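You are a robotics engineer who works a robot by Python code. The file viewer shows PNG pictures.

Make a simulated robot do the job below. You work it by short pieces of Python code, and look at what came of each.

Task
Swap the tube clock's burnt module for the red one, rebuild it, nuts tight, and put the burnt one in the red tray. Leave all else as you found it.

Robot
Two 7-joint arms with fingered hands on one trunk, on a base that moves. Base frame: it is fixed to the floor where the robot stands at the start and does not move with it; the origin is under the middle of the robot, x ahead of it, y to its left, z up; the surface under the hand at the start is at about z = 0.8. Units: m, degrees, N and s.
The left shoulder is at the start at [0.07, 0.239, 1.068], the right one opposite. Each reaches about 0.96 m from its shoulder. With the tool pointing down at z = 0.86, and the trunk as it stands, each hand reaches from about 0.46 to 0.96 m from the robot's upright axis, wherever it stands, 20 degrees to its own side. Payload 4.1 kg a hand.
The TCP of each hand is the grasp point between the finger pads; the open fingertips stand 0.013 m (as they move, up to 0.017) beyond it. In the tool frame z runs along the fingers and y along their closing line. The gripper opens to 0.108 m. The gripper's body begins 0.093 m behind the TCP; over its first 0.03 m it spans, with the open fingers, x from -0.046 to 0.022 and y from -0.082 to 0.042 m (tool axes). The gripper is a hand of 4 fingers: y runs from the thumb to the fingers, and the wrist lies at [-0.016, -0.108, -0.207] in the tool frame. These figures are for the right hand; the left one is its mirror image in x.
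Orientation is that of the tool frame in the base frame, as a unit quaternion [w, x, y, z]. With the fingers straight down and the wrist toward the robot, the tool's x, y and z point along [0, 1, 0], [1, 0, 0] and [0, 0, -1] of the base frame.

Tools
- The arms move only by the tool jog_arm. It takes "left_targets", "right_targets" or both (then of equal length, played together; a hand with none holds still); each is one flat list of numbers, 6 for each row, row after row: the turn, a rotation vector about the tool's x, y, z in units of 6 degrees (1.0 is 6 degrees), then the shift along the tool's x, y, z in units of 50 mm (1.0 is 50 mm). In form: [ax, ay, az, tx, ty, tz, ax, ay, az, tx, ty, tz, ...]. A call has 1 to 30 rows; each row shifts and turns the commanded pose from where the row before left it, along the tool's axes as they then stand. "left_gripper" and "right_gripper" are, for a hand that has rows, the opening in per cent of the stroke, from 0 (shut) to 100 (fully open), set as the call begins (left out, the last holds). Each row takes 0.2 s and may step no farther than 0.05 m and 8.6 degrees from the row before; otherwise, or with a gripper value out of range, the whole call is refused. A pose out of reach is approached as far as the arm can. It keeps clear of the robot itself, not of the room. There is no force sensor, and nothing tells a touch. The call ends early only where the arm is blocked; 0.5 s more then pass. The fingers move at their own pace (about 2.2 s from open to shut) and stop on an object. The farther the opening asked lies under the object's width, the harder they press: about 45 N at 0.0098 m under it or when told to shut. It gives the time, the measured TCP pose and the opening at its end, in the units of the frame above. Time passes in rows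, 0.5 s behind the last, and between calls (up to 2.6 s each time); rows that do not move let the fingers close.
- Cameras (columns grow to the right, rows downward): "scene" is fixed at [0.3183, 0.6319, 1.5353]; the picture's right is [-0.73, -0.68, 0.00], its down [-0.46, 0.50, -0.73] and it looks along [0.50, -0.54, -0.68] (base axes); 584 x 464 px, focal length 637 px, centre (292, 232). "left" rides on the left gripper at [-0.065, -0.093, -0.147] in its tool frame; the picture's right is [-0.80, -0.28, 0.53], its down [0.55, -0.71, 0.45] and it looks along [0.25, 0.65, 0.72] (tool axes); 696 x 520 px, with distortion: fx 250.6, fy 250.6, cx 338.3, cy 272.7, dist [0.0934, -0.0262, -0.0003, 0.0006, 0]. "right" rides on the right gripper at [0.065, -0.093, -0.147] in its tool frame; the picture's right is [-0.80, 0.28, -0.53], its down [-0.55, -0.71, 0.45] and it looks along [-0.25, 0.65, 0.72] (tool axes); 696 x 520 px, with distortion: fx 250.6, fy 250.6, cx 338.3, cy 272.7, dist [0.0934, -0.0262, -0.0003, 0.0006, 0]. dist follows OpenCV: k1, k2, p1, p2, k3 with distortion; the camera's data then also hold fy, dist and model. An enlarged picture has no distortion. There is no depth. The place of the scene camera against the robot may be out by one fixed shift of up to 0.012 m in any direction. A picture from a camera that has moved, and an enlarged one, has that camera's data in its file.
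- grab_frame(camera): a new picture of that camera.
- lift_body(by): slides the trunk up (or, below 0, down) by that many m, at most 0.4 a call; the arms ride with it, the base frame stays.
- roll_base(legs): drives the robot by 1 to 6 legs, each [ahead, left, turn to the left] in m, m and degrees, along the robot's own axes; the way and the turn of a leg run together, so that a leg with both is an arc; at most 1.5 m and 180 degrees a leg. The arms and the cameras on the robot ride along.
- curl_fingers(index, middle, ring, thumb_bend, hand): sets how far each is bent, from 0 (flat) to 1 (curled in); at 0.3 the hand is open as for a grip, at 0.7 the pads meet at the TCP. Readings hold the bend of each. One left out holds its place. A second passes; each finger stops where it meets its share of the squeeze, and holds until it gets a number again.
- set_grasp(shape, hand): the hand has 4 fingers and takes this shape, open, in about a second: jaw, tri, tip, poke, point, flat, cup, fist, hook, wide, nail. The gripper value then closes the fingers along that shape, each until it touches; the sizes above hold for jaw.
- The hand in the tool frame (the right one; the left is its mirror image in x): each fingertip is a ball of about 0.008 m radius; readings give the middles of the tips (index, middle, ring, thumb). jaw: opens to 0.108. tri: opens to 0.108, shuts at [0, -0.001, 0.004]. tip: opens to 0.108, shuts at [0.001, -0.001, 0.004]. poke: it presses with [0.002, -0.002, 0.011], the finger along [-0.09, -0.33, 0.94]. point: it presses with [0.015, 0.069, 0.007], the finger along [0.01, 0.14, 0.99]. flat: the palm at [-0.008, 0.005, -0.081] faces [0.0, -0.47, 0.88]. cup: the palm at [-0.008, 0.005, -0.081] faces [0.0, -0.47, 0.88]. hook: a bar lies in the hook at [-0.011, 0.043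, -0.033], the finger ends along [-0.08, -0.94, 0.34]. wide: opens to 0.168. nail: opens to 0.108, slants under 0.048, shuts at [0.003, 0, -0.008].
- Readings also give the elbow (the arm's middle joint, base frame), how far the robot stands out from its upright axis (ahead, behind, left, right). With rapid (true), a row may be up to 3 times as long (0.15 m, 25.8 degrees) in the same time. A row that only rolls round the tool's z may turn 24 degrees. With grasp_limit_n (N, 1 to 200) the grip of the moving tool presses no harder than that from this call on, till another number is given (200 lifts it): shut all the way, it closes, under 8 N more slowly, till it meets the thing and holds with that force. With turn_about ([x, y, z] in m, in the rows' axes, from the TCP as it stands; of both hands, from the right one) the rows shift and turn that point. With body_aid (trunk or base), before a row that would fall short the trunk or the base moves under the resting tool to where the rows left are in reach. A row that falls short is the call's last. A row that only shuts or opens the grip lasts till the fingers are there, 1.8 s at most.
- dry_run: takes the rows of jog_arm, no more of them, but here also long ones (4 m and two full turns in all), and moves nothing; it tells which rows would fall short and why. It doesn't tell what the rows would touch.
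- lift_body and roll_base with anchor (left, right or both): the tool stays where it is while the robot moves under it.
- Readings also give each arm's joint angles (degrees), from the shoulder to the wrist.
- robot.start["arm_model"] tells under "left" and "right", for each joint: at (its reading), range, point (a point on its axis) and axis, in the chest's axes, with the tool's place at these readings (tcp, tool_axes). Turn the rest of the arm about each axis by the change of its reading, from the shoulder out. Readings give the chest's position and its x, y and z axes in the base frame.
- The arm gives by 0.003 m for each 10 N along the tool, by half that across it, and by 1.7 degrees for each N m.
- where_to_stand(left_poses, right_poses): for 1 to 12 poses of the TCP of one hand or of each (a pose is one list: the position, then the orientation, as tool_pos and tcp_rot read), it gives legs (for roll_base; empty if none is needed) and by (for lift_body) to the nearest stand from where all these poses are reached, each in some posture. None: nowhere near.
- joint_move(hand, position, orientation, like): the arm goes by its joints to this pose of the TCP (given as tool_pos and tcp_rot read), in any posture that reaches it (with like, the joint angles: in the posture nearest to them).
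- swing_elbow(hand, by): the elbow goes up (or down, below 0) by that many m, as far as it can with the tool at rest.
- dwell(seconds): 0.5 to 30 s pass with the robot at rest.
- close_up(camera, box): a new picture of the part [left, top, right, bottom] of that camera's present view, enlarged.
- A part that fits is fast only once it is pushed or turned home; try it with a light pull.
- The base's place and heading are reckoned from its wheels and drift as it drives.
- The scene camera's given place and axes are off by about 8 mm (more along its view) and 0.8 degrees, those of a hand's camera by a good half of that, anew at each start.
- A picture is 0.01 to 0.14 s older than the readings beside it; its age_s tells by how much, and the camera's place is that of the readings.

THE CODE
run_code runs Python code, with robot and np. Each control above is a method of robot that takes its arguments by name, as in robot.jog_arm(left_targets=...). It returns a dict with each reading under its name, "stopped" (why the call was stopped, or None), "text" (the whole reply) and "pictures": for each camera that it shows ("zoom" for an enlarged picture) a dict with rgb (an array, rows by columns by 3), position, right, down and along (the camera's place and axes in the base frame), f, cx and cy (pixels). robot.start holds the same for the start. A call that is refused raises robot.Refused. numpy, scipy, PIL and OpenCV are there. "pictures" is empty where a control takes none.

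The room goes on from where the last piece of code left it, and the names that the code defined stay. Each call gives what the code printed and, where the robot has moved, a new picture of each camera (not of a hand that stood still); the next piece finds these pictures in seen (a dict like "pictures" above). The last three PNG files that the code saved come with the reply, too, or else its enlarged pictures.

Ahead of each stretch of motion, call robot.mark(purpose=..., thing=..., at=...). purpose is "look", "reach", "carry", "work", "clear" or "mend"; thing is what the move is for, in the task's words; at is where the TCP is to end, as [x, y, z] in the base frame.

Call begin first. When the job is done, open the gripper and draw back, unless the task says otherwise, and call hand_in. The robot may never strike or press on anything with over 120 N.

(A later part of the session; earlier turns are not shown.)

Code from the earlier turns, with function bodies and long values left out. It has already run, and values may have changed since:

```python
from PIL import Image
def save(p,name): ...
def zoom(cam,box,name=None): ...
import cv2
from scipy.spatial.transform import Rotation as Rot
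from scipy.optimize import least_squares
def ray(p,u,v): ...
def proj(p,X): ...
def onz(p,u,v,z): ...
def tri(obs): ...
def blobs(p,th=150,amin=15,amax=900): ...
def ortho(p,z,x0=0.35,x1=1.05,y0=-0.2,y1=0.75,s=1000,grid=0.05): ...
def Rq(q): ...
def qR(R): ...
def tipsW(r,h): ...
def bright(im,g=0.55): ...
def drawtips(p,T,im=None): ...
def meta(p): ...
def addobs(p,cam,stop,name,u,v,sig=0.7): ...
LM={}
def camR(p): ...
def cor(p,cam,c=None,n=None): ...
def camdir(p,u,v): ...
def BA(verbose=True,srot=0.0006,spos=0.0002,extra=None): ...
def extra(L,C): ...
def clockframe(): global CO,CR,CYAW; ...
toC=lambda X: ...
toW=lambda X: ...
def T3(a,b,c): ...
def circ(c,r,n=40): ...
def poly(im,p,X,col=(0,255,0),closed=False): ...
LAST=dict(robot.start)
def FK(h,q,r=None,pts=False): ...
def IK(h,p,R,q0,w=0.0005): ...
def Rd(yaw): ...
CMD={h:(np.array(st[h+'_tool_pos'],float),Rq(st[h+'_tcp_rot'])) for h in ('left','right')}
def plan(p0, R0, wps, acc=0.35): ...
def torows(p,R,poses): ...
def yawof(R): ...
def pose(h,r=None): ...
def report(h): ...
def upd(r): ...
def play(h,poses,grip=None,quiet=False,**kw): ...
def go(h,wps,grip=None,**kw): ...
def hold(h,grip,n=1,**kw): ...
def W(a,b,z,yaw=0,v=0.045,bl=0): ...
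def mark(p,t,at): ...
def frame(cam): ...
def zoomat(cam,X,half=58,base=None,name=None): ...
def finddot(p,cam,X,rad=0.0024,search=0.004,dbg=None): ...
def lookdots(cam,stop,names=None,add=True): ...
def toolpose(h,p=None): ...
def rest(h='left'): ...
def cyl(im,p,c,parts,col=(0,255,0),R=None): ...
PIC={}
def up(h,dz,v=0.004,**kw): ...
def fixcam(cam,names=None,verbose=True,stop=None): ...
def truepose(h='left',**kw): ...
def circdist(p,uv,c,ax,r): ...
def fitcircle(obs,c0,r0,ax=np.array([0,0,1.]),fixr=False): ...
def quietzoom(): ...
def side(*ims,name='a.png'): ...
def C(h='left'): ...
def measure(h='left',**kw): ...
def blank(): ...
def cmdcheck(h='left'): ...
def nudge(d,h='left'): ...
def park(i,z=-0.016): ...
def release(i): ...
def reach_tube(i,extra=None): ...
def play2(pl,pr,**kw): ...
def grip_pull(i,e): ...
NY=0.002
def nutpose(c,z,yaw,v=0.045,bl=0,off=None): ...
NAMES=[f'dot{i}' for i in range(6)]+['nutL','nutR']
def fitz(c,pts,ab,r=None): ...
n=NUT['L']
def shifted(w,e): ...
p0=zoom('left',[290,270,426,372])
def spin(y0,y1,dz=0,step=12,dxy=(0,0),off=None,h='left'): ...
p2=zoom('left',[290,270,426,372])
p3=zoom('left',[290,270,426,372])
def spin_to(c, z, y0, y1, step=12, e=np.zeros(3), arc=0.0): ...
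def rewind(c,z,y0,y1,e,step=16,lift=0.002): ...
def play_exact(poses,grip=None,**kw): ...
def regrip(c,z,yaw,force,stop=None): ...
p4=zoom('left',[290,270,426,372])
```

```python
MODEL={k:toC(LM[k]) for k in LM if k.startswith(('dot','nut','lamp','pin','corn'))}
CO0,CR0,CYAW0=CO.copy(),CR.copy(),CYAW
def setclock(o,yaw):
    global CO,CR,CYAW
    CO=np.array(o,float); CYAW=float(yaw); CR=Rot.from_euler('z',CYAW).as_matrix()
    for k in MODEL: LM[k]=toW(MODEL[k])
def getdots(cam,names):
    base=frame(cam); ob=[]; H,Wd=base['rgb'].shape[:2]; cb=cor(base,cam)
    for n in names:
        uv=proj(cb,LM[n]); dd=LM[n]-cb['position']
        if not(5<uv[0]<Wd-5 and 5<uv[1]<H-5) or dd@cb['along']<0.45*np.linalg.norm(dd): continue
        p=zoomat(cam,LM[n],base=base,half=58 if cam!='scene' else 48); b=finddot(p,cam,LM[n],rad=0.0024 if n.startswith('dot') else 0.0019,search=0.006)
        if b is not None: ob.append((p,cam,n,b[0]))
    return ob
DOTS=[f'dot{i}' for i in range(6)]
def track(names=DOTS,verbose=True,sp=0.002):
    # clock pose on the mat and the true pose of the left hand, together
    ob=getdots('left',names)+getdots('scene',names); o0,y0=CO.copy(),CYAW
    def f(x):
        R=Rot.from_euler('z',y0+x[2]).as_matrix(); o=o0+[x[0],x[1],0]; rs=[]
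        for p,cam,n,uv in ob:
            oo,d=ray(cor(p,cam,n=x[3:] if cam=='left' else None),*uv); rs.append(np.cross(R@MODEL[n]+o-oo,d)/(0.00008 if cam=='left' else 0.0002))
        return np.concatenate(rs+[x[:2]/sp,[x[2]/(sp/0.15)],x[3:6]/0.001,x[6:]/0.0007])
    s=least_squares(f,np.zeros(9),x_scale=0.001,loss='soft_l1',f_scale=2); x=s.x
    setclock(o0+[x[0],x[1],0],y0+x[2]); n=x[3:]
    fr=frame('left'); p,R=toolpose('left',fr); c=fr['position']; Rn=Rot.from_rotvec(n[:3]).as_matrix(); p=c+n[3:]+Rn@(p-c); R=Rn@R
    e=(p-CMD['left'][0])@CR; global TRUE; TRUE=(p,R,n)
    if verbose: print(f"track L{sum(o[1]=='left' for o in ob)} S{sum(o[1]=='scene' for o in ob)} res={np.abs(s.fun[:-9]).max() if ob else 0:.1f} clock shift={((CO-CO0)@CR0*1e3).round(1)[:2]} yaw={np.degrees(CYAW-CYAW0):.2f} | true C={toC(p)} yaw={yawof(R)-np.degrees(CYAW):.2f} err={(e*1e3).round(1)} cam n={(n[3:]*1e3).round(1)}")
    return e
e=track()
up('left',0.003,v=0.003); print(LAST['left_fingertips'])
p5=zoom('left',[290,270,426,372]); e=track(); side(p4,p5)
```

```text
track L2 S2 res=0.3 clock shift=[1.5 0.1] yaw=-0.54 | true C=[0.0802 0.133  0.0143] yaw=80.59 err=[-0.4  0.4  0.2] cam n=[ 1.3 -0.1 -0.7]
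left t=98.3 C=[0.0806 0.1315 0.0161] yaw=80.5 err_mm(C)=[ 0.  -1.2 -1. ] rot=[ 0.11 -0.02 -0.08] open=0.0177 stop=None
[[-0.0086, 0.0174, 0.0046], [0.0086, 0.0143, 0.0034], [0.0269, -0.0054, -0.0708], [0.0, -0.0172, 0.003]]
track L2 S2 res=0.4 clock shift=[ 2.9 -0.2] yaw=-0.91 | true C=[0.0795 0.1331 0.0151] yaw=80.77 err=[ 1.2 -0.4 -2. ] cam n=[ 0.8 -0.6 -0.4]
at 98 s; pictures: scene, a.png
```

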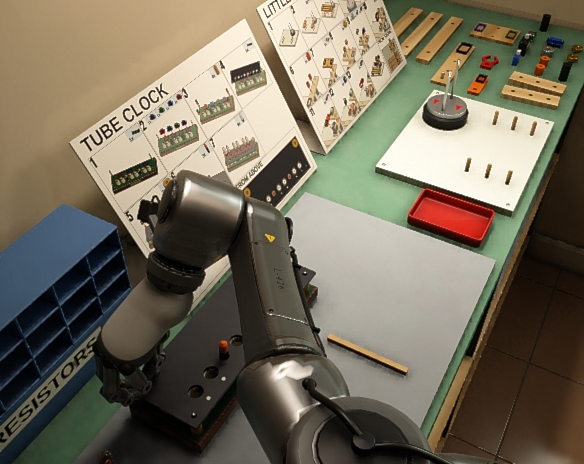

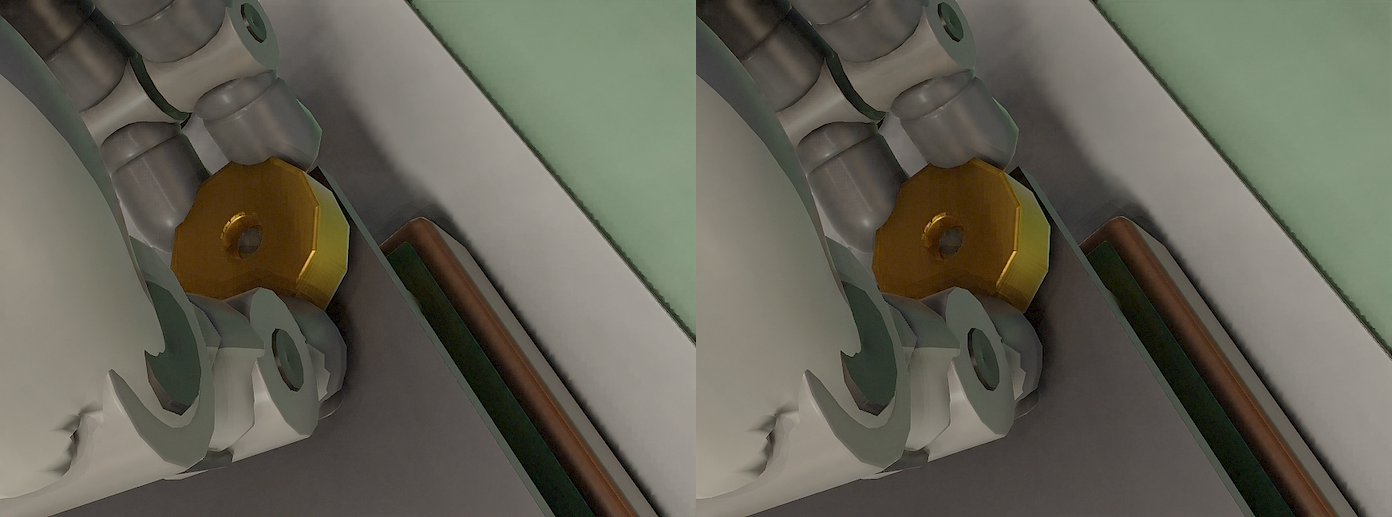

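```python
def regrip(c,z,yaw,force):
    e=track()
    d=(nutpose(c,z,yaw)[0]-CMD['left'][0])@CR-e; print('needed',d)
    PIC['nutopen']=zoom('left',[290,270,426,372])
    if np.abs(d).max()>0.0009: play('left',[nudge(d)],grip=28,grasp_limit_n=force)
    hold('left',0,grasp_limit_n=force)
n=MODEL['nutL']
play('left',[nudge([0,0,-0.002])]*3,grip=36)
e=track()
play_exact(rewind(n,0.0155,yawof(CMD['left'][1])-np.degrees(CYAW),-80,[-0.001,0,0.001]))
regrip(n,0.0155,-80,15)
pg=zoom('left',[290,270,426,372])
play('left',spin(-80,80,0.001,step=8.5)); print(LAST['left_fingertips'])
p6=zoom('left',[290,270,426,372]); e=track(); side(PIC['nutopen'],pg,name='b.png')
up('left',0.002,v=0.003); p7=zoom('left',[290,270,426,372]); e=track(); side(p6,p7)
```

```text
left t=99.5 C=[0.077  0.1356 0.0168] yaw=80.8 err_mm(C)=[-1.4  2.1  1.7] rot=[ 0.09 -0.13 -0.08] open=0.0328 stop=None
track L2 S2 res=0.4 clock shift=[2.7 0.2] yaw=-0.96 | true C=[0.0785 0.1338 0.0171] yaw=80.76 err=[0.  0.6 2. ] cam n=[ 1.3  0.1 -0.2]
left t=102.4 C=[0.0799 0.1355 0.0158] yaw=-80.1 err_mm(C)=[-1.4 -0.3  1.3] rot=[-0.23 -0.11 -0.07] open=0.0373 stop=None
track L6 S5 res=0.3 clock shift=[2.6 0.2] yaw=-1.02 | true C=[0.0802 0.1356 0.0159] yaw=-80.06 err=[-1.1 -0.2  1.4] cam n=[-0.8  1.  -1. ]
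needed [ 0.0002  0.0001 -0.0004]
left t=104.1 C=[0.0801 0.1343 0.0159] yaw=-79.9 err_mm(C)=[-1.2 -1.6  1.4] rot=[-0.23  0.01  0.04] open=0.0176 stop=None
left t=108.6 C=[0.0809 0.134  0.0163] yaw=80.2 err_mm(C)=[-1.   2.1  0.8] rot=[ 0.31 -0.18  0.18] open=0.0168 stop=None
[[-0.0101, 0.0138, 0.0036], [0.0092, 0.0169, 0.005], [0.027, -0.0034, -0.0712], [0.0005, -0.017, 0.0023]]
track L2 S2 res=0.4 clock shift=[2.8 0.2] yaw=-1.02 | true C=[0.0814 0.1329 0.017 ] yaw=80.18 err=[-0.2  1.1  1.5] cam n=[ 1.2 -0.2 -0.4]
left t=109.3 C=[0.0812 0.1337 0.0167] yaw=80.1 err_mm(C)=[-0.5  1.9 -0.8] rot=[ 0.34 -0.07  0.07] open=0.0162 stop=None
track L2 S2 res=0.2 clock shift=[3.  0.2] yaw=-1.14 | true C=[0.0818 0.1327 0.0178] yaw=80.27 err=[0.6 0.7 0.3] cam n=[ 0.8  0.7 -0.6]
at 109 s; pictures: scene, b.png, a.png
```

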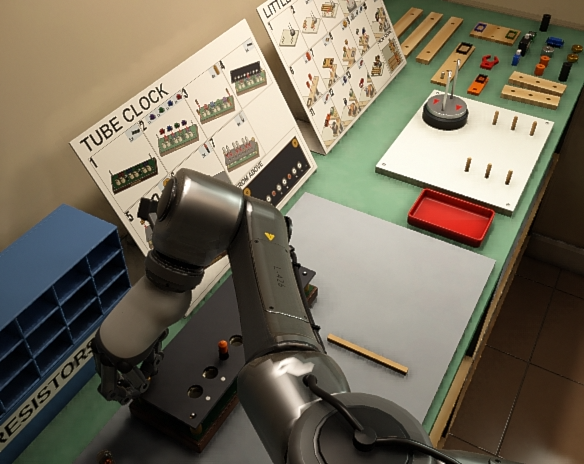

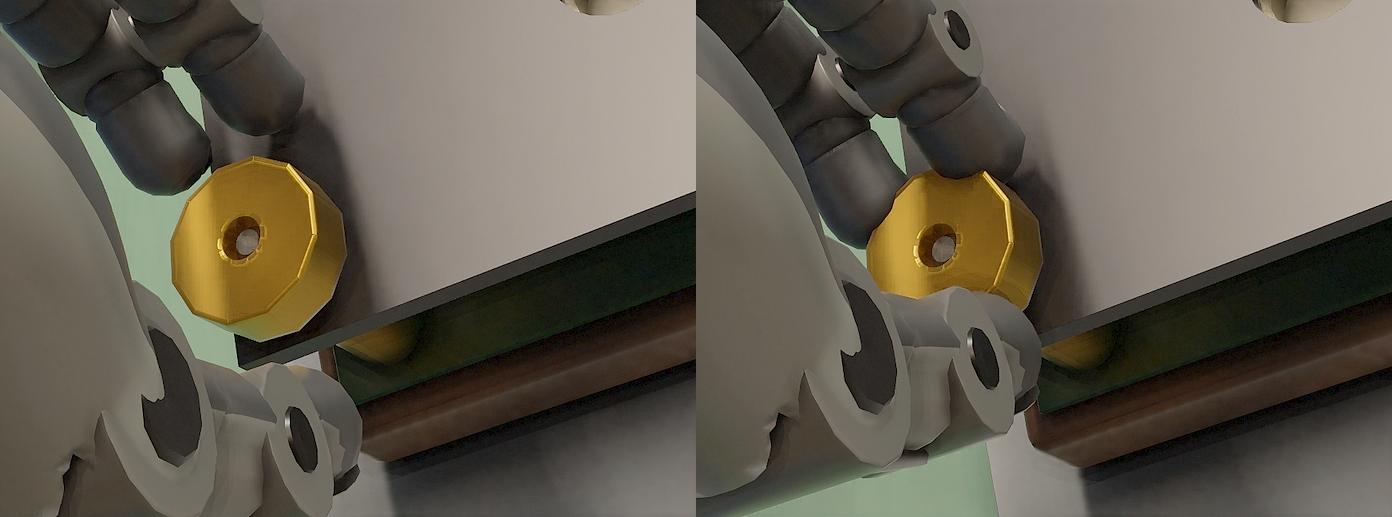

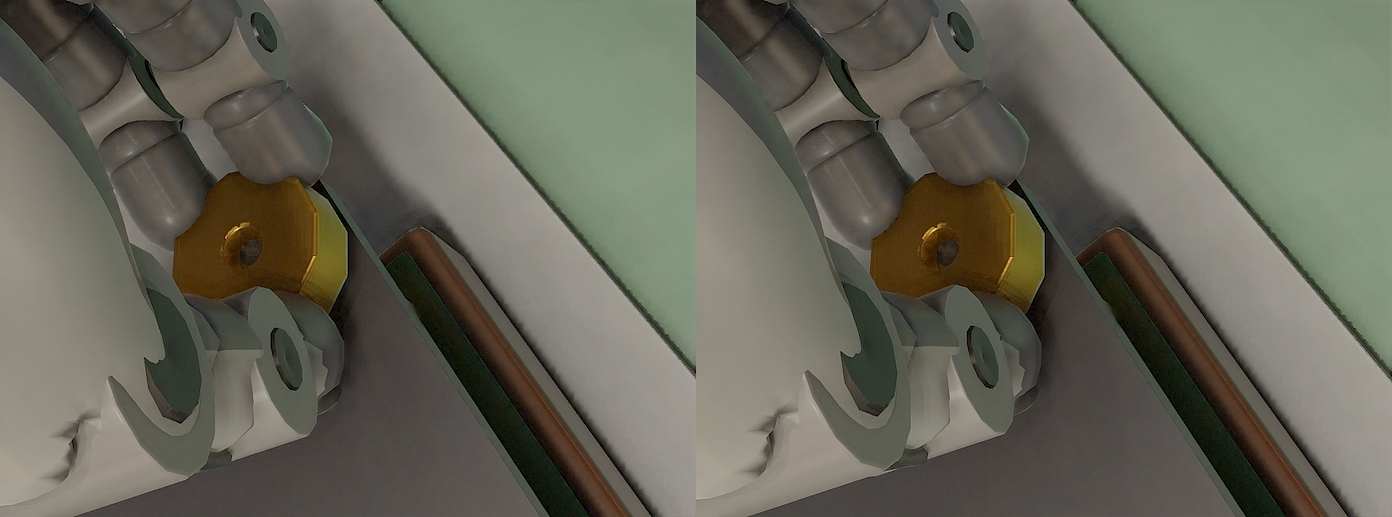

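```python
def crop(p,c,s=45,k=5,g=0.5):
    im=bright(p['rgb'],g)[c[1]-s:c[1]+s,c[0]-s:c[0]+s]; return cv2.resize(im,None,fx=k,fy=k,interpolation=cv2.INTER_CUBIC)
Image.fromarray(np.vstack([np.hstack([crop(p0,(236,235)),crop(p2,(232,237)),crop(p4,(243,236))]),np.hstack([crop(PIC['nutopen'],(241,239)),crop(p6,(243,246)),crop(p7,(243,246))])])).save('a.png')
c=cor(p7,'left',n=TRUE[2]); X=toW(n); print(proj(c,X),proj(c,X+[0,0,0.001])-proj(c,X))
```

```text
[252.3399 253.141 ] [-3.5704 -2.1633]
at 109 s; pictures: a.png
```

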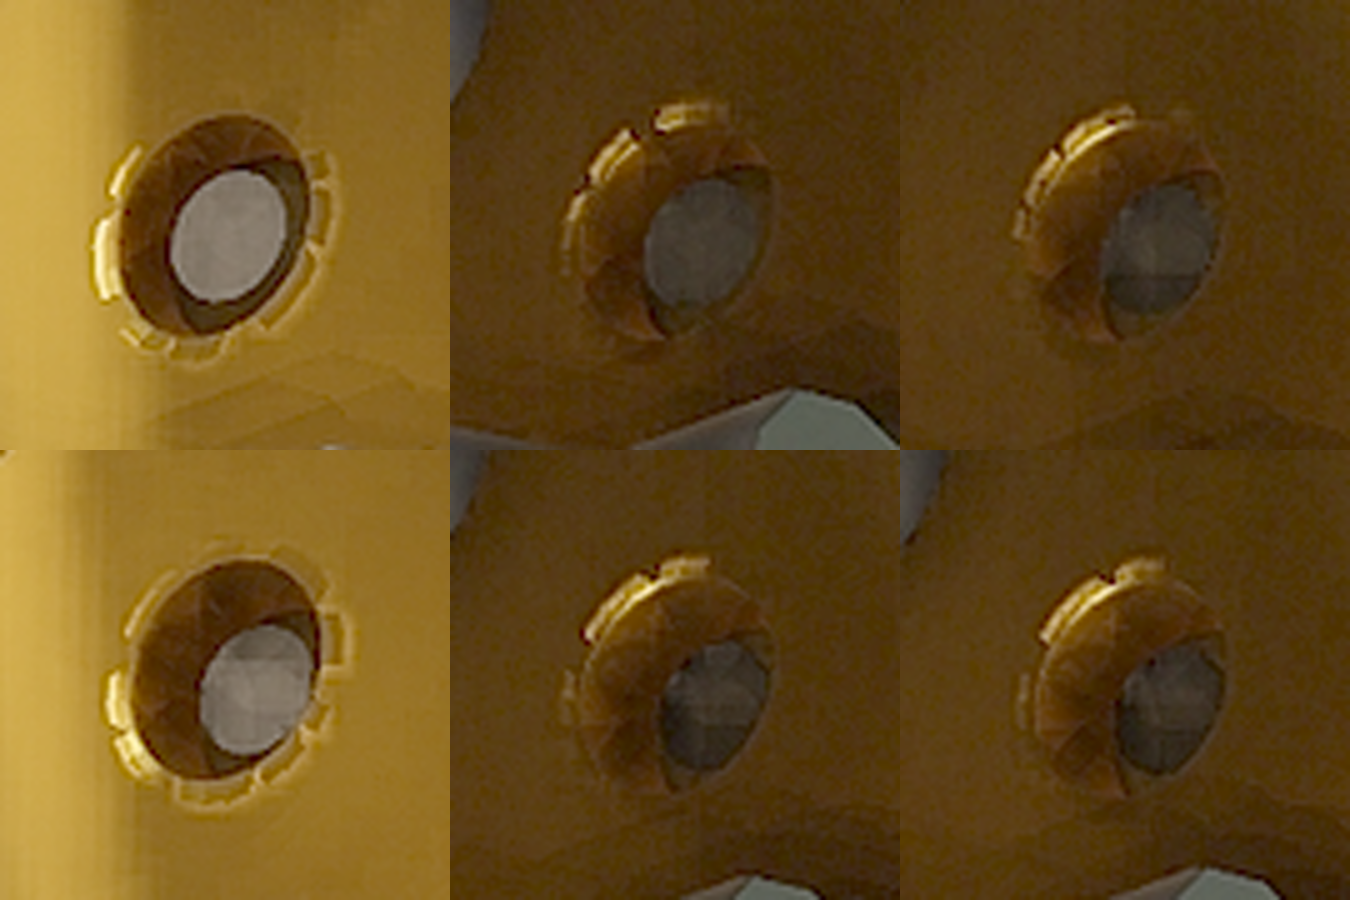

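```python
NY=0.0012
def cyaw(): return yawof(CMD['left'][1])-np.degrees(CYAW)
def roll(deg,step=13,dz=0.0,tail=0.0,off=None,**kw):
    # roll about the nut's axis; deg>0 is anticlockwise from above
    off=np.array([0.0,NY,0]) if off is None else np.asarray(off); sg=np.sign(deg); span=abs(deg)-12; N=int(np.ceil(span/step)); rows=[]
    seq=[(6,dz*0.5)]+[(span/N,0)]*N+[(6,dz*0.5)]+([(0,tail)] if tail else [])
    p,R=CMD['left']; c=p+R@off
    for a,z in seq:
        rows+=[0,0,float(-sg*a/6),0,0,float(-z/0.05)]; c=c+R@np.array([0,0,-z]); R=R@Rot.from_euler('z',-sg*a,degrees=True).as_matrix()
    r=upd(robot.jog_arm(left_targets=rows,turn_about=[float(x) for x in off],**kw)); CMD['left']=(c-R@off,R); report('left')
    if r['stopped'] or 'short' in r['text']: print(r['text']); raise RuntimeError('stopped')
def unscrew_stroke(n,z,y0=-80,y1=80,force=15,pull=0.002,drop=0.0015):
    play('left',[nudge([0,0,-drop])]*3,grip=36)
    play_exact(rewind(n,z,cyaw(),y0,[-0.001,0,0.0013]))
    regrip(n,z,y0,force)
    roll(y1-y0,dz=0.0005); pa=zoom('left',[290,270,426,372]); track()
    up('left',pull,v=0.003); pb=zoom('left',[290,270,426,372]); e=track(); side(pa,pb); return e
e=unscrew_stroke(n,0.015)
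```

```text
left t=111.0 C=[0.0826 0.132  0.0165] yaw=80.0 err_mm(C)=[ 1.4 -0.   0.5] rot=[-0.11  0.02 -0.16] open=0.0394 stop=None
left t=114.5 C=[0.0805 0.1344 0.0156] yaw=-80.0 err_mm(C)=[-1.  -0.6  1.9] rot=[-0.11  0.   -0.  ] open=0.0394 stop=None
track L6 S5 res=0.6 clock shift=[3.  0.2] yaw=-1.20 | true C=[0.0807 0.134  0.0164] yaw=-80.02 err=[-0.6 -0.9  2.7] cam n=[-0.5 -0.  -1. ]
needed [-0.0003  0.0009 -0.0014]
left t=115.2 C=[0.0806 0.1355 0.0161] yaw=-79.8 err_mm(C)=[-0.4 -0.4  3.8] rot=[-0.11  0.    0.11] open=0.0324 stop=None
left t=116.7 C=[0.0799 0.1345 0.0158] yaw=-79.9 err_mm(C)=[-1.2 -1.4  3.5] rot=[-0.12 -0.11 -0.  ] open=0.0158 stop=None
left t=120.0 C=[0.0802 0.1334 0.0143] yaw=80.2 err_mm(C)=[-0.8 -0.1  1.5] rot=[0.   0.   0.13] open=0.016 stop=None
track L2 S2 res=0.3 clock shift=[2.9 0.2] yaw=-1.20 | true C=[0.0807 0.1345 0.0159] yaw=80.04 err=[-0.4  1.   3.1] cam n=[ 1.2 -0.3 -0.3]
left t=120.7 C=[0.0794 0.1339 0.0163] yaw=80.1 err_mm(C)=[-1.7  0.4  1.5] rot=[0.13 0.09 0.02] open=0.0161 stop=None
track L2 S2 res=0.4 clock shift=[3.3 0.3] yaw=-1.32 | true C=[0.0808 0.1343 0.0163] yaw=80.04 err=[0.4 0.7 1.5] cam n=[ 1.2 -0.1 -0.3]
at 121 s; pictures: scene, a.png
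```

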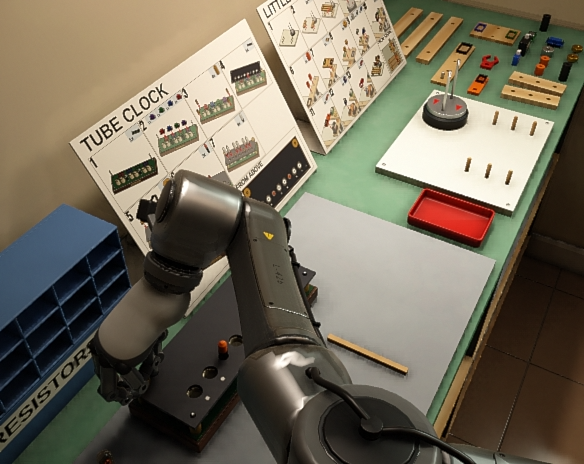

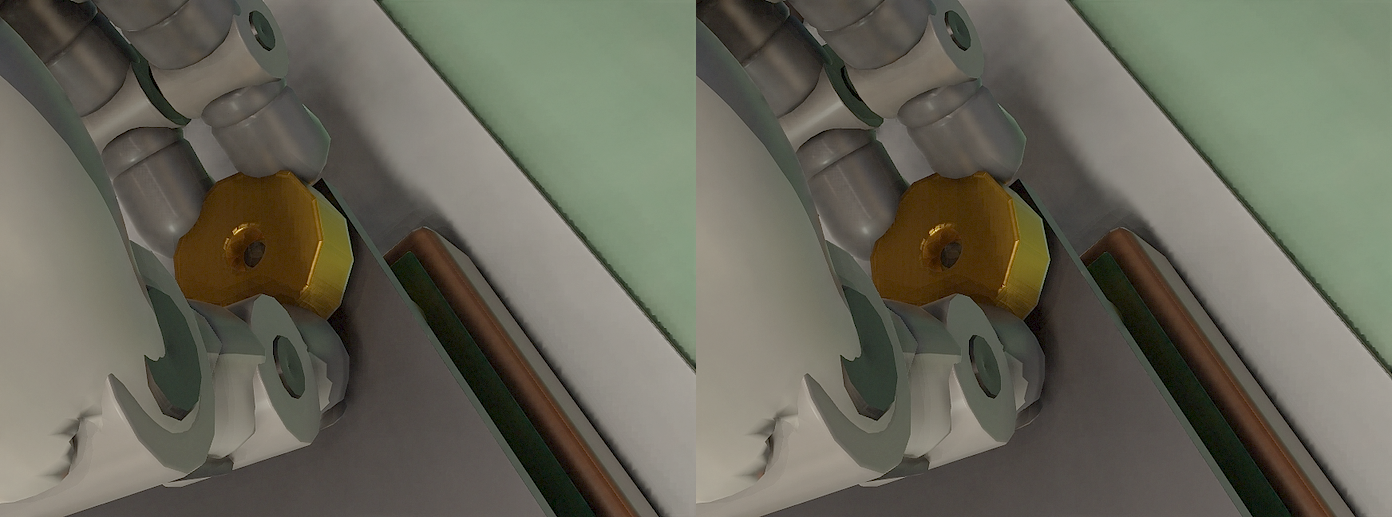

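```python
e=unscrew_stroke(n,0.0155,pull=0.0025)
```

```text
left t=122.3 C=[0.079  0.1338 0.0168] yaw=80.2 err_mm(C)=[-1.5  0.2  3.5] rot=[0.   0.   0.02] open=0.0395 stop=None
left t=125.8 C=[0.0803 0.1338 0.0148] yaw=-79.9 err_mm(C)=[-1.1 -1.1  0.6] rot=[ 0.23 -0.12  0.07] open=0.0395 stop=None
track L6 S5 res=0.3 clock shift=[3.3 0.4] yaw=-1.35 | true C=[0.0802 0.1339 0.0159] yaw=-80.02 err=[-1.2 -1.   1.7] cam n=[-0.4  0.6 -1.1]
needed [ 0.0002  0.001  -0.0004]
left t=126.5 C=[0.0815 0.134  0.0154] yaw=-79.9 err_mm(C)=[-0.1 -2.   1.6] rot=[ 0.23 -0.12  0.07] open=0.0334 stop=None
left t=128.0 C=[0.0815 0.1335 0.0151] yaw=-79.9 err_mm(C)=[-0.1 -2.4  1.3] rot=[ 0.11 -0.12  0.07] open=0.0177 stop=None
left t=131.3 C=[0.0811 0.1333 0.0151] yaw=80.2 err_mm(C)=[-0.6 -0.3  0.8] rot=[0.   0.   0.21] open=0.0173 stop=None
track L2 S2 res=0.5 clock shift=[3.5 0.4] yaw=-1.21 | true C=[0.0808 0.1335 0.0161] yaw=80.10 err=[-0.9  0.1  1.8] cam n=[ 1.1 -1.6 -0.6]
left t=132.0 C=[0.0797 0.1332 0.0157] yaw=80.0 err_mm(C)=[-2.1 -0.2 -1.1] rot=[0.02 0.11 0.09] open=0.0172 stop=None
track L2 S2 res=0.2 clock shift=[3.7 0.3] yaw=-1.53 | true C=[0.0808 0.1336 0.0166] yaw=80.27 err=[-0.  -0.3 -0.2] cam n=[ 0.8  0.1 -0.4]
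at 132 s; pictures: scene, a.png
```

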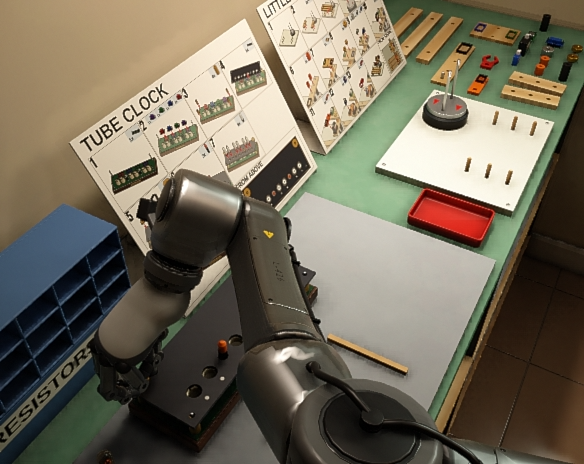

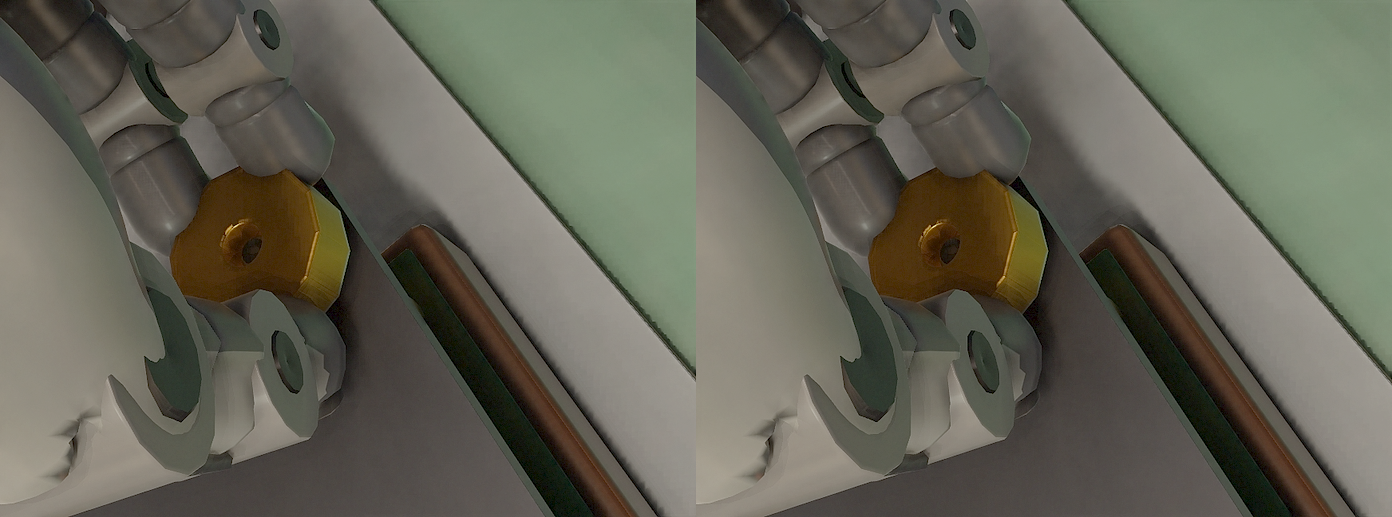

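```python
p8=zoom('left',[290,270,426,372])
Image.fromarray(np.hstack([crop(p7,(243,246)),crop(PIC['nutopen'],(243,246)),crop(p8,(243,243))])).save('a.png')
p=zoomat('right',toW([n[0],n[1],0.01]),half=40); save(p,'b.png')
zoom('scene',[118,170,168,215],'c.png')
```

```text
at 132 s; pictures: a.png, b.png, c.png
```

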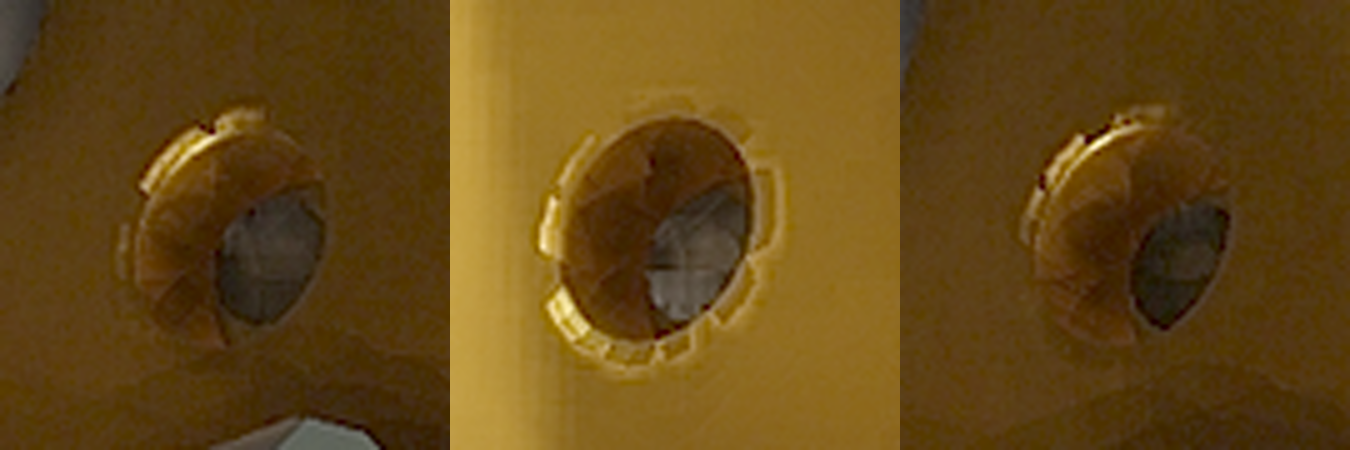

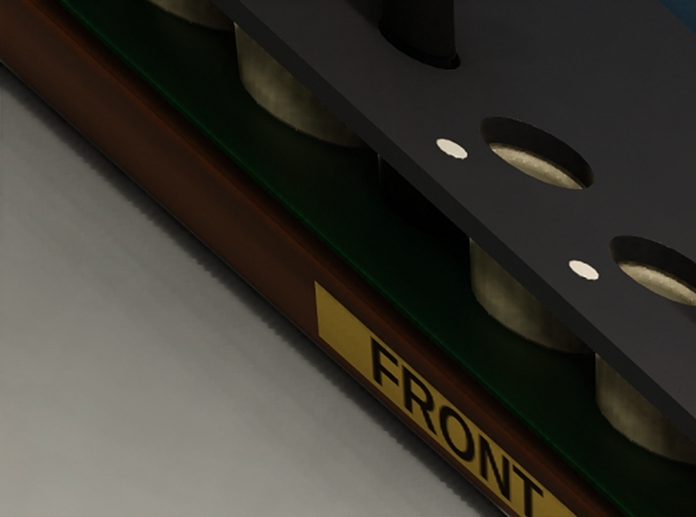

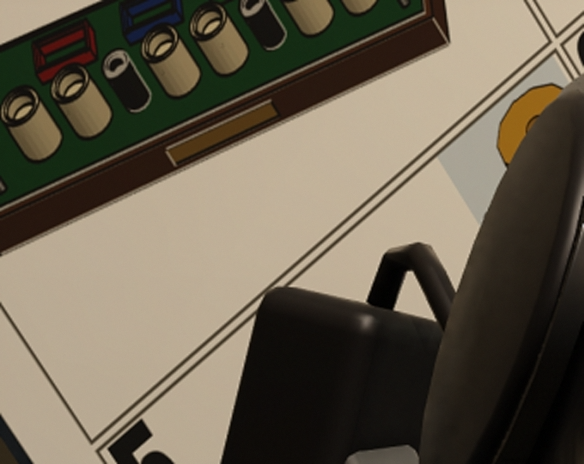

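```python
up('left',0.003,v=0.002); p9=zoom('left',[290,270,426,372]); side(p8,p9)
lookdots('scene','x',add=False,names=['dot0','dot1']); lookdots('right','x',add=False,names=DOTS); rest()
```

```text
left t=132.9 C=[0.0808 0.1328 0.0199] yaw=80.3 err_mm(C)=[-0.  -1.1  0.1] rot=[0.02 0.11 0.09] open=0.0172 stop=None
dot0 1.03 [ 1.92 -2.12] | dot1 1.05 [ 1.66 -2.03] | 
dot2 1.15 [2.26 3.24] | dot3 1.13 [1.64 2.32] | dot4 1.1 [0.33 0.91] | dot5 1.12 [-0.36  0.22] | 
rest C=[0.081  0.1342 0.0207] err_mm=[0.2  0.24 0.92] rot=[ 0.09  0.07 -0.12]
at 133 s; pictures: scene, left, a.png
```

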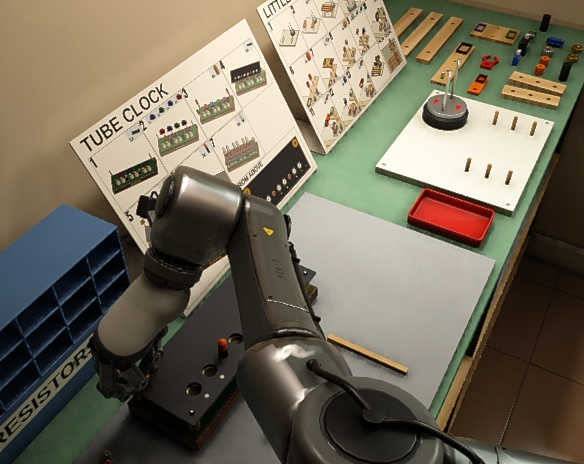

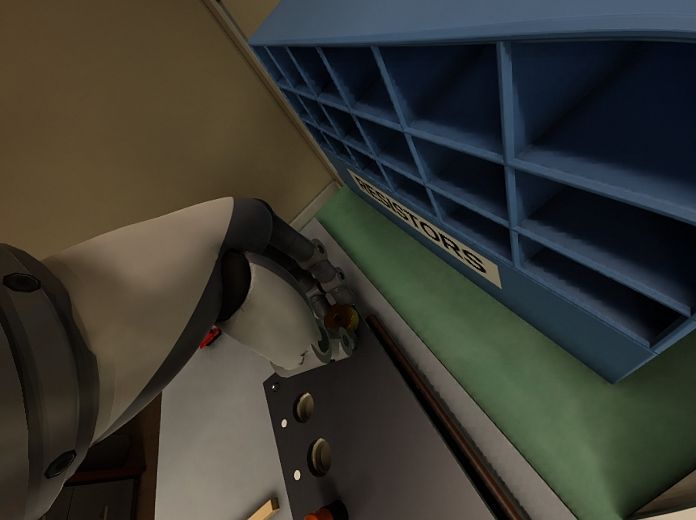

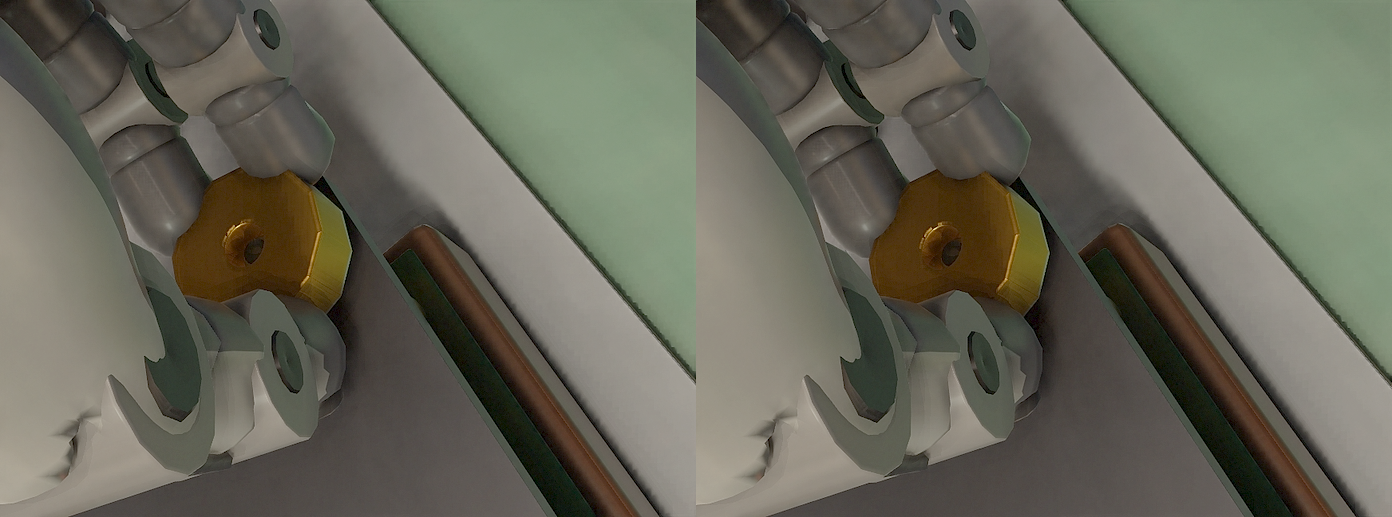

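```python
up('left',-0.004,v=0.002)
e=unscrew_stroke(n,0.016,pull=0.003,drop=0.001)
```

```text
left t=133.8 C=[0.0813 0.1326 0.0164] yaw=80.3 err_mm(C)=[ 0.4 -1.3  0.6] rot=[0.   0.   0.09] open=0.0172 stop=None
left t=135.4 C=[0.0804 0.1329 0.0169] yaw=80.3 err_mm(C)=[-0.4 -1.   2.1] rot=[0.   0.   0.09] open=0.0407 stop=None
left t=138.3 C=[0.0808 0.1352 0.0158] yaw=-80.1 err_mm(C)=[-0.6  0.3  1.1] rot=[ 0.    0.   -0.08] open=0.0406 stop=None
track L6 S5 res=0.6 clock shift=[4.  0.3] yaw=-1.62 | true C=[0.0807 0.1351 0.0163] yaw=-80.01 err=[-0.2  0.   1.6] cam n=[ 0.1  1.9 -0.2]
needed [-0.0002 -0.0001 -0.0003]
left t=140.2 C=[0.0806 0.1351 0.016 ] yaw=-80.0 err_mm(C)=[-0.3  0.   1.3] rot=[ 0.12  0.11 -0.08] open=0.0187 stop=None
left t=143.5 C=[0.079  0.1347 0.0169] yaw=80.0 err_mm(C)=[-1.9  2.   1.7] rot=[-0.16 -0.2  -0.05] open=0.0187 stop=None
track L2 S2 res=0.2 clock shift=[4.1 0.3] yaw=-1.57 | true C=[0.0799 0.1337 0.017 ] yaw=80.05 err=[-1.   1.1  1.8] cam n=[ 0.8  0.6 -0.3]
left t=144.2 C=[0.0794 0.1332 0.018 ] yaw=80.0 err_mm(C)=[-1.5  0.6 -0.2] rot=[-0.02 -0.11 -0.05] open=0.0188 stop=None
track L2 S2 res=0.2 clock shift=[4.4 0.3] yaw=-1.86 | true C=[0.0801 0.1334 0.0178] yaw=80.17 err=[ 0.1  0.4 -0.4] cam n=[ 0.8 -0.6 -0.8]
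at 144 s; pictures: scene, a.png
```

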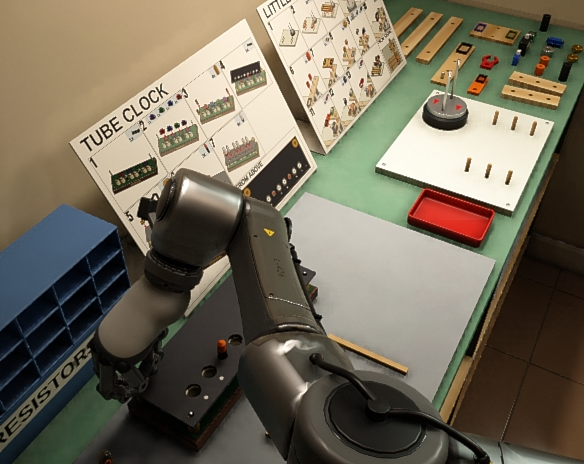

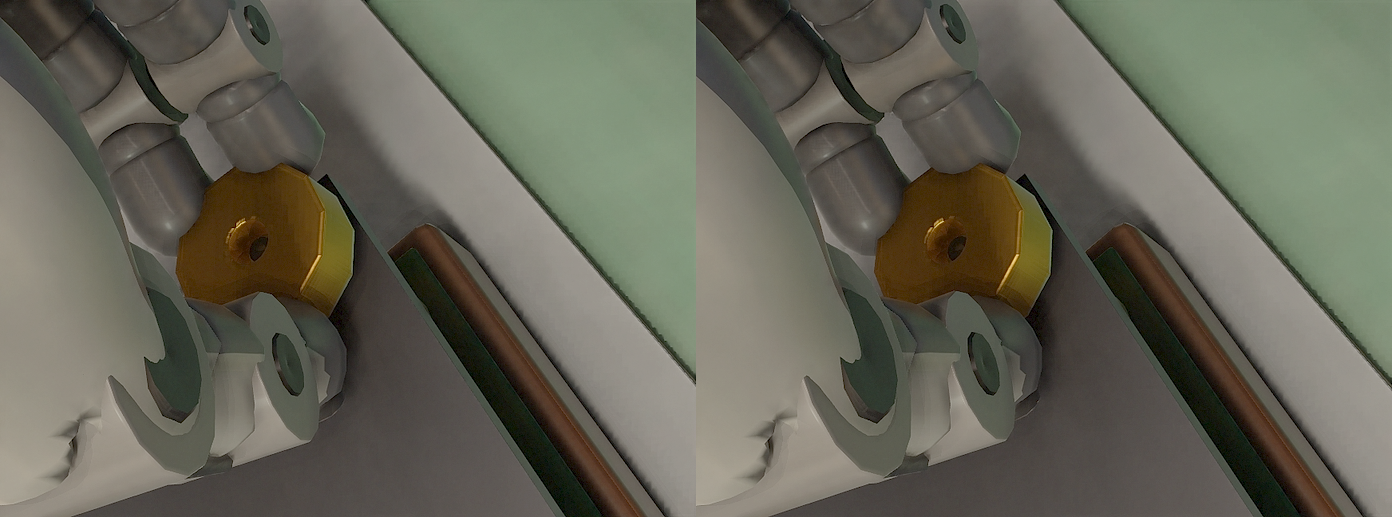

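```python
e=unscrew_stroke(n,0.0162,pull=0.003,drop=0.002)
```

```text
left t=145.3 C=[0.0783 0.1314 0.0163] yaw=80.2 err_mm(C)=[-1.7 -1.6  0.1] rot=[-0.04 -0.22 -0.16] open=0.0368 stop=None
left t=148.5 C=[0.0811 0.1356 0.0161] yaw=-79.8 err_mm(C)=[-0.3  0.6  1.2] rot=[-0.   -0.11  0.25] open=0.0398 stop=None
track L6 S5 res=0.5 clock shift=[4.5 0.3] yaw=-1.87 | true C=[0.0806 0.1349 0.0174] yaw=-79.85 err=[-0.8 -0.1  2.5] cam n=[-0.3  1.1 -0.6]
needed [-0.0002  0.     -0.0012]
left t=149.2 C=[0.0812 0.1337 0.0168] yaw=-79.7 err_mm(C)=[-0.1 -1.3  3.1] rot=[ 0.11 -0.12  0.25] open=0.0335 stop=None
left t=150.7 C=[0.0812 0.1333 0.0167] yaw=-79.7 err_mm(C)=[-0.1 -1.7  3. ] rot=[-0.   -0.11  0.25] open=0.0194 stop=None
left t=154.0 C=[0.0801 0.1352 0.0173] yaw=79.8 err_mm(C)=[-1.1  2.5  3.1] rot=[-0.16 -0.2  -0.18] open=0.0189 stop=None
track L2 S2 res=0.2 clock shift=[4.4 0.3] yaw=-1.92 | true C=[0.0815 0.1336 0.0167] yaw=79.90 err=[0.2 0.9 2.5] cam n=[ 0.7 -0.2 -0.6]
left t=154.7 C=[0.0797 0.1347 0.0171] yaw=80.1 err_mm(C)=[-1.5  2.  -0.1] rot=[ 0.09 -0.13  0.05] open=0.018 stop=None
track L2 S2 res=0.3 clock shift=[4.5 0.3] yaw=-1.85 | true C=[0.0814 0.1334 0.017 ] yaw=79.80 err=[ 0.2  0.8 -0.2] cam n=[ 1.5 -0.4 -0.9]
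at 155 s; pictures: scene, a.png
```

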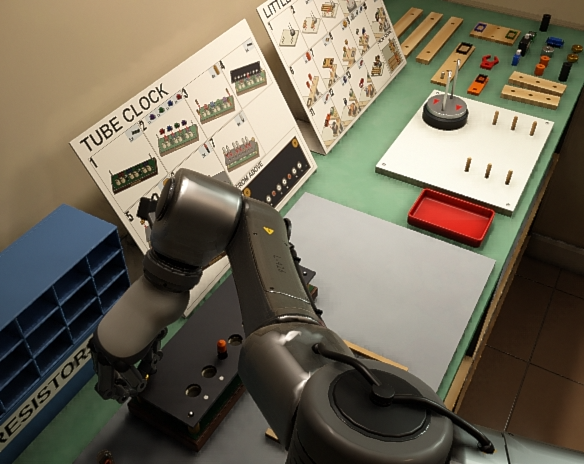

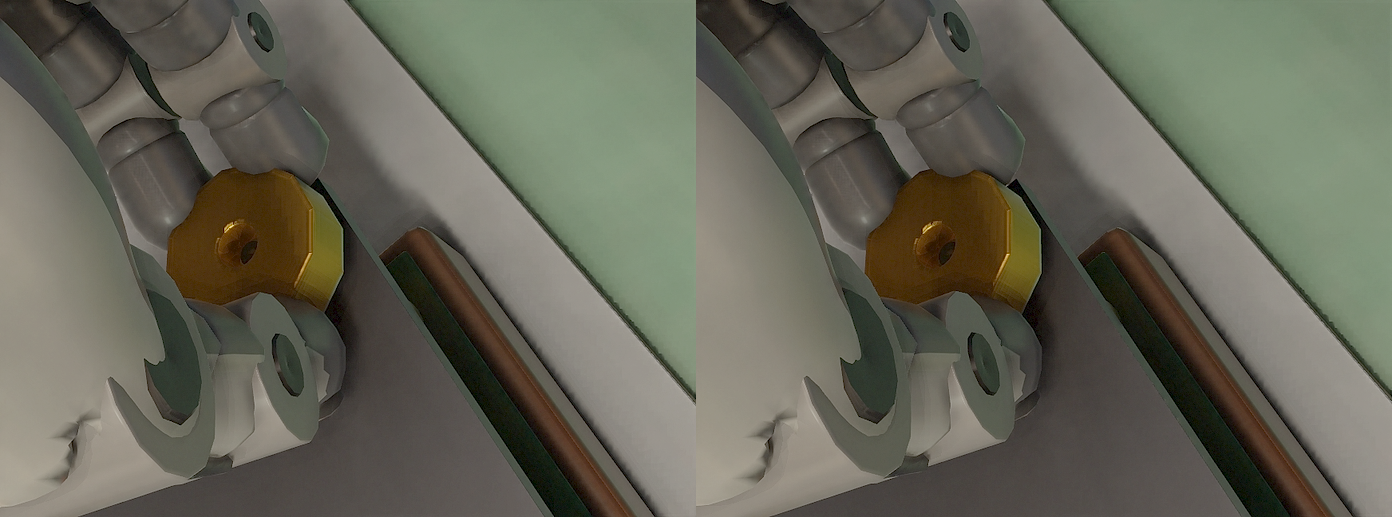

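```python
pa=zoom('left',[290,270,426,372])
up('left',0.003,v=0.002); p9=zoom('left',[290,270,426,372]); side(pa,p9)
lookdots('scene','x',add=False,names=['dot0','dot1']); lookdots('right','x',add=False,names=DOTS); rest()
```

```text
left t=155.6 C=[0.0806 0.1323 0.019 ] yaw=79.8 err_mm(C)=[-0.7 -0.3 -1.2] rot=[ 0.13  0.09 -0.18] open=0.0183 stop=None
dot0 1.04 [ 0.73 -1.06] | dot1 1.05 [ 0.62 -1.01] | 
dot2 1.13 [0.64 2.23] | dot3 1.12 [0.33 1.68] | dot4 1.12 [-0.43  0.73] | dot5 1.1 [-0.74  0.4 ] | 
rest C=[0.0805 0.1342 0.0197] err_mm=[-0.76  1.61 -0.58] rot=[ 0.12 -0.09 -0.1 ]
at 156 s; pictures: scene, a.png
```

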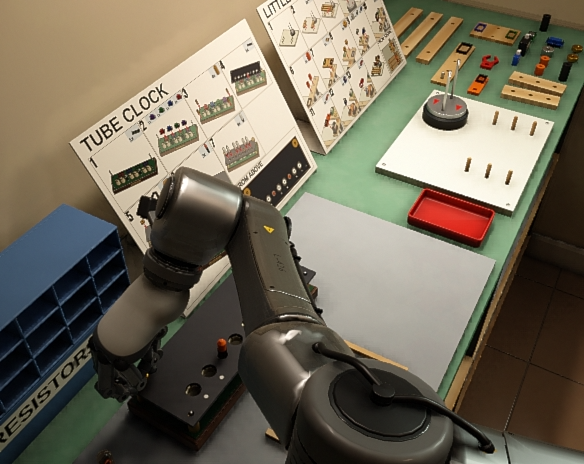

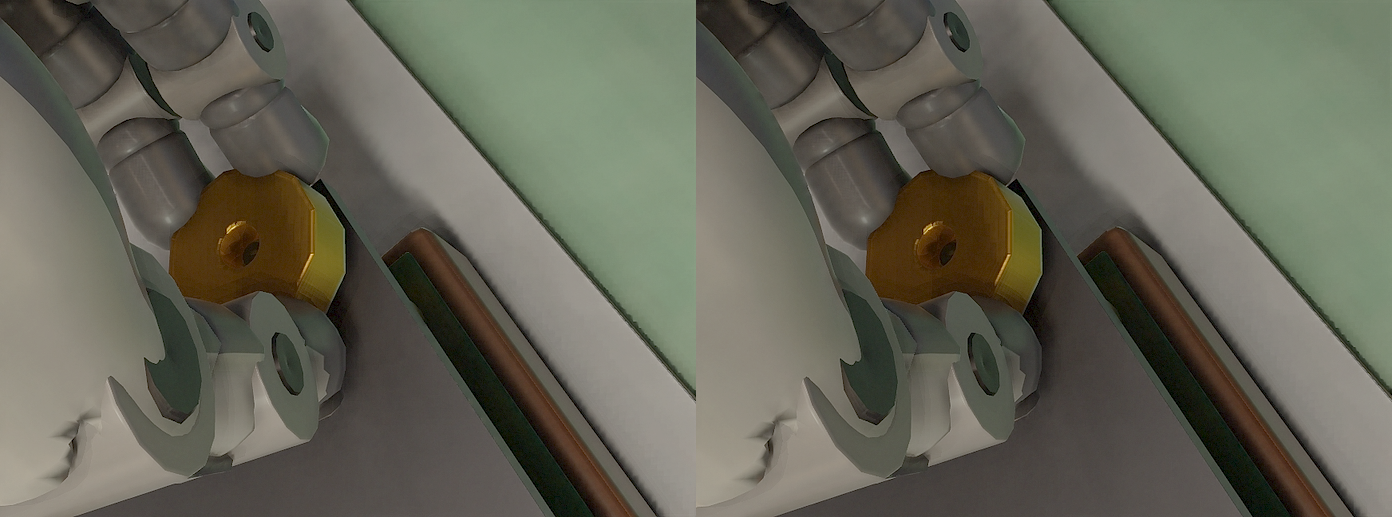

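```python
Image.fromarray(np.hstack([crop(p8,(243,243),g=0.4),crop(PIC['nutopen'],(243,246)),crop(p9,(239,245),g=0.4)])).save('a.png')
pm=zoom('scene',[110,150,130,168],'b.png'); pm=zoom('right',[225,5,265,45],'c.png')
```

```text
at 156 s; pictures: a.png, b.png, c.png
```

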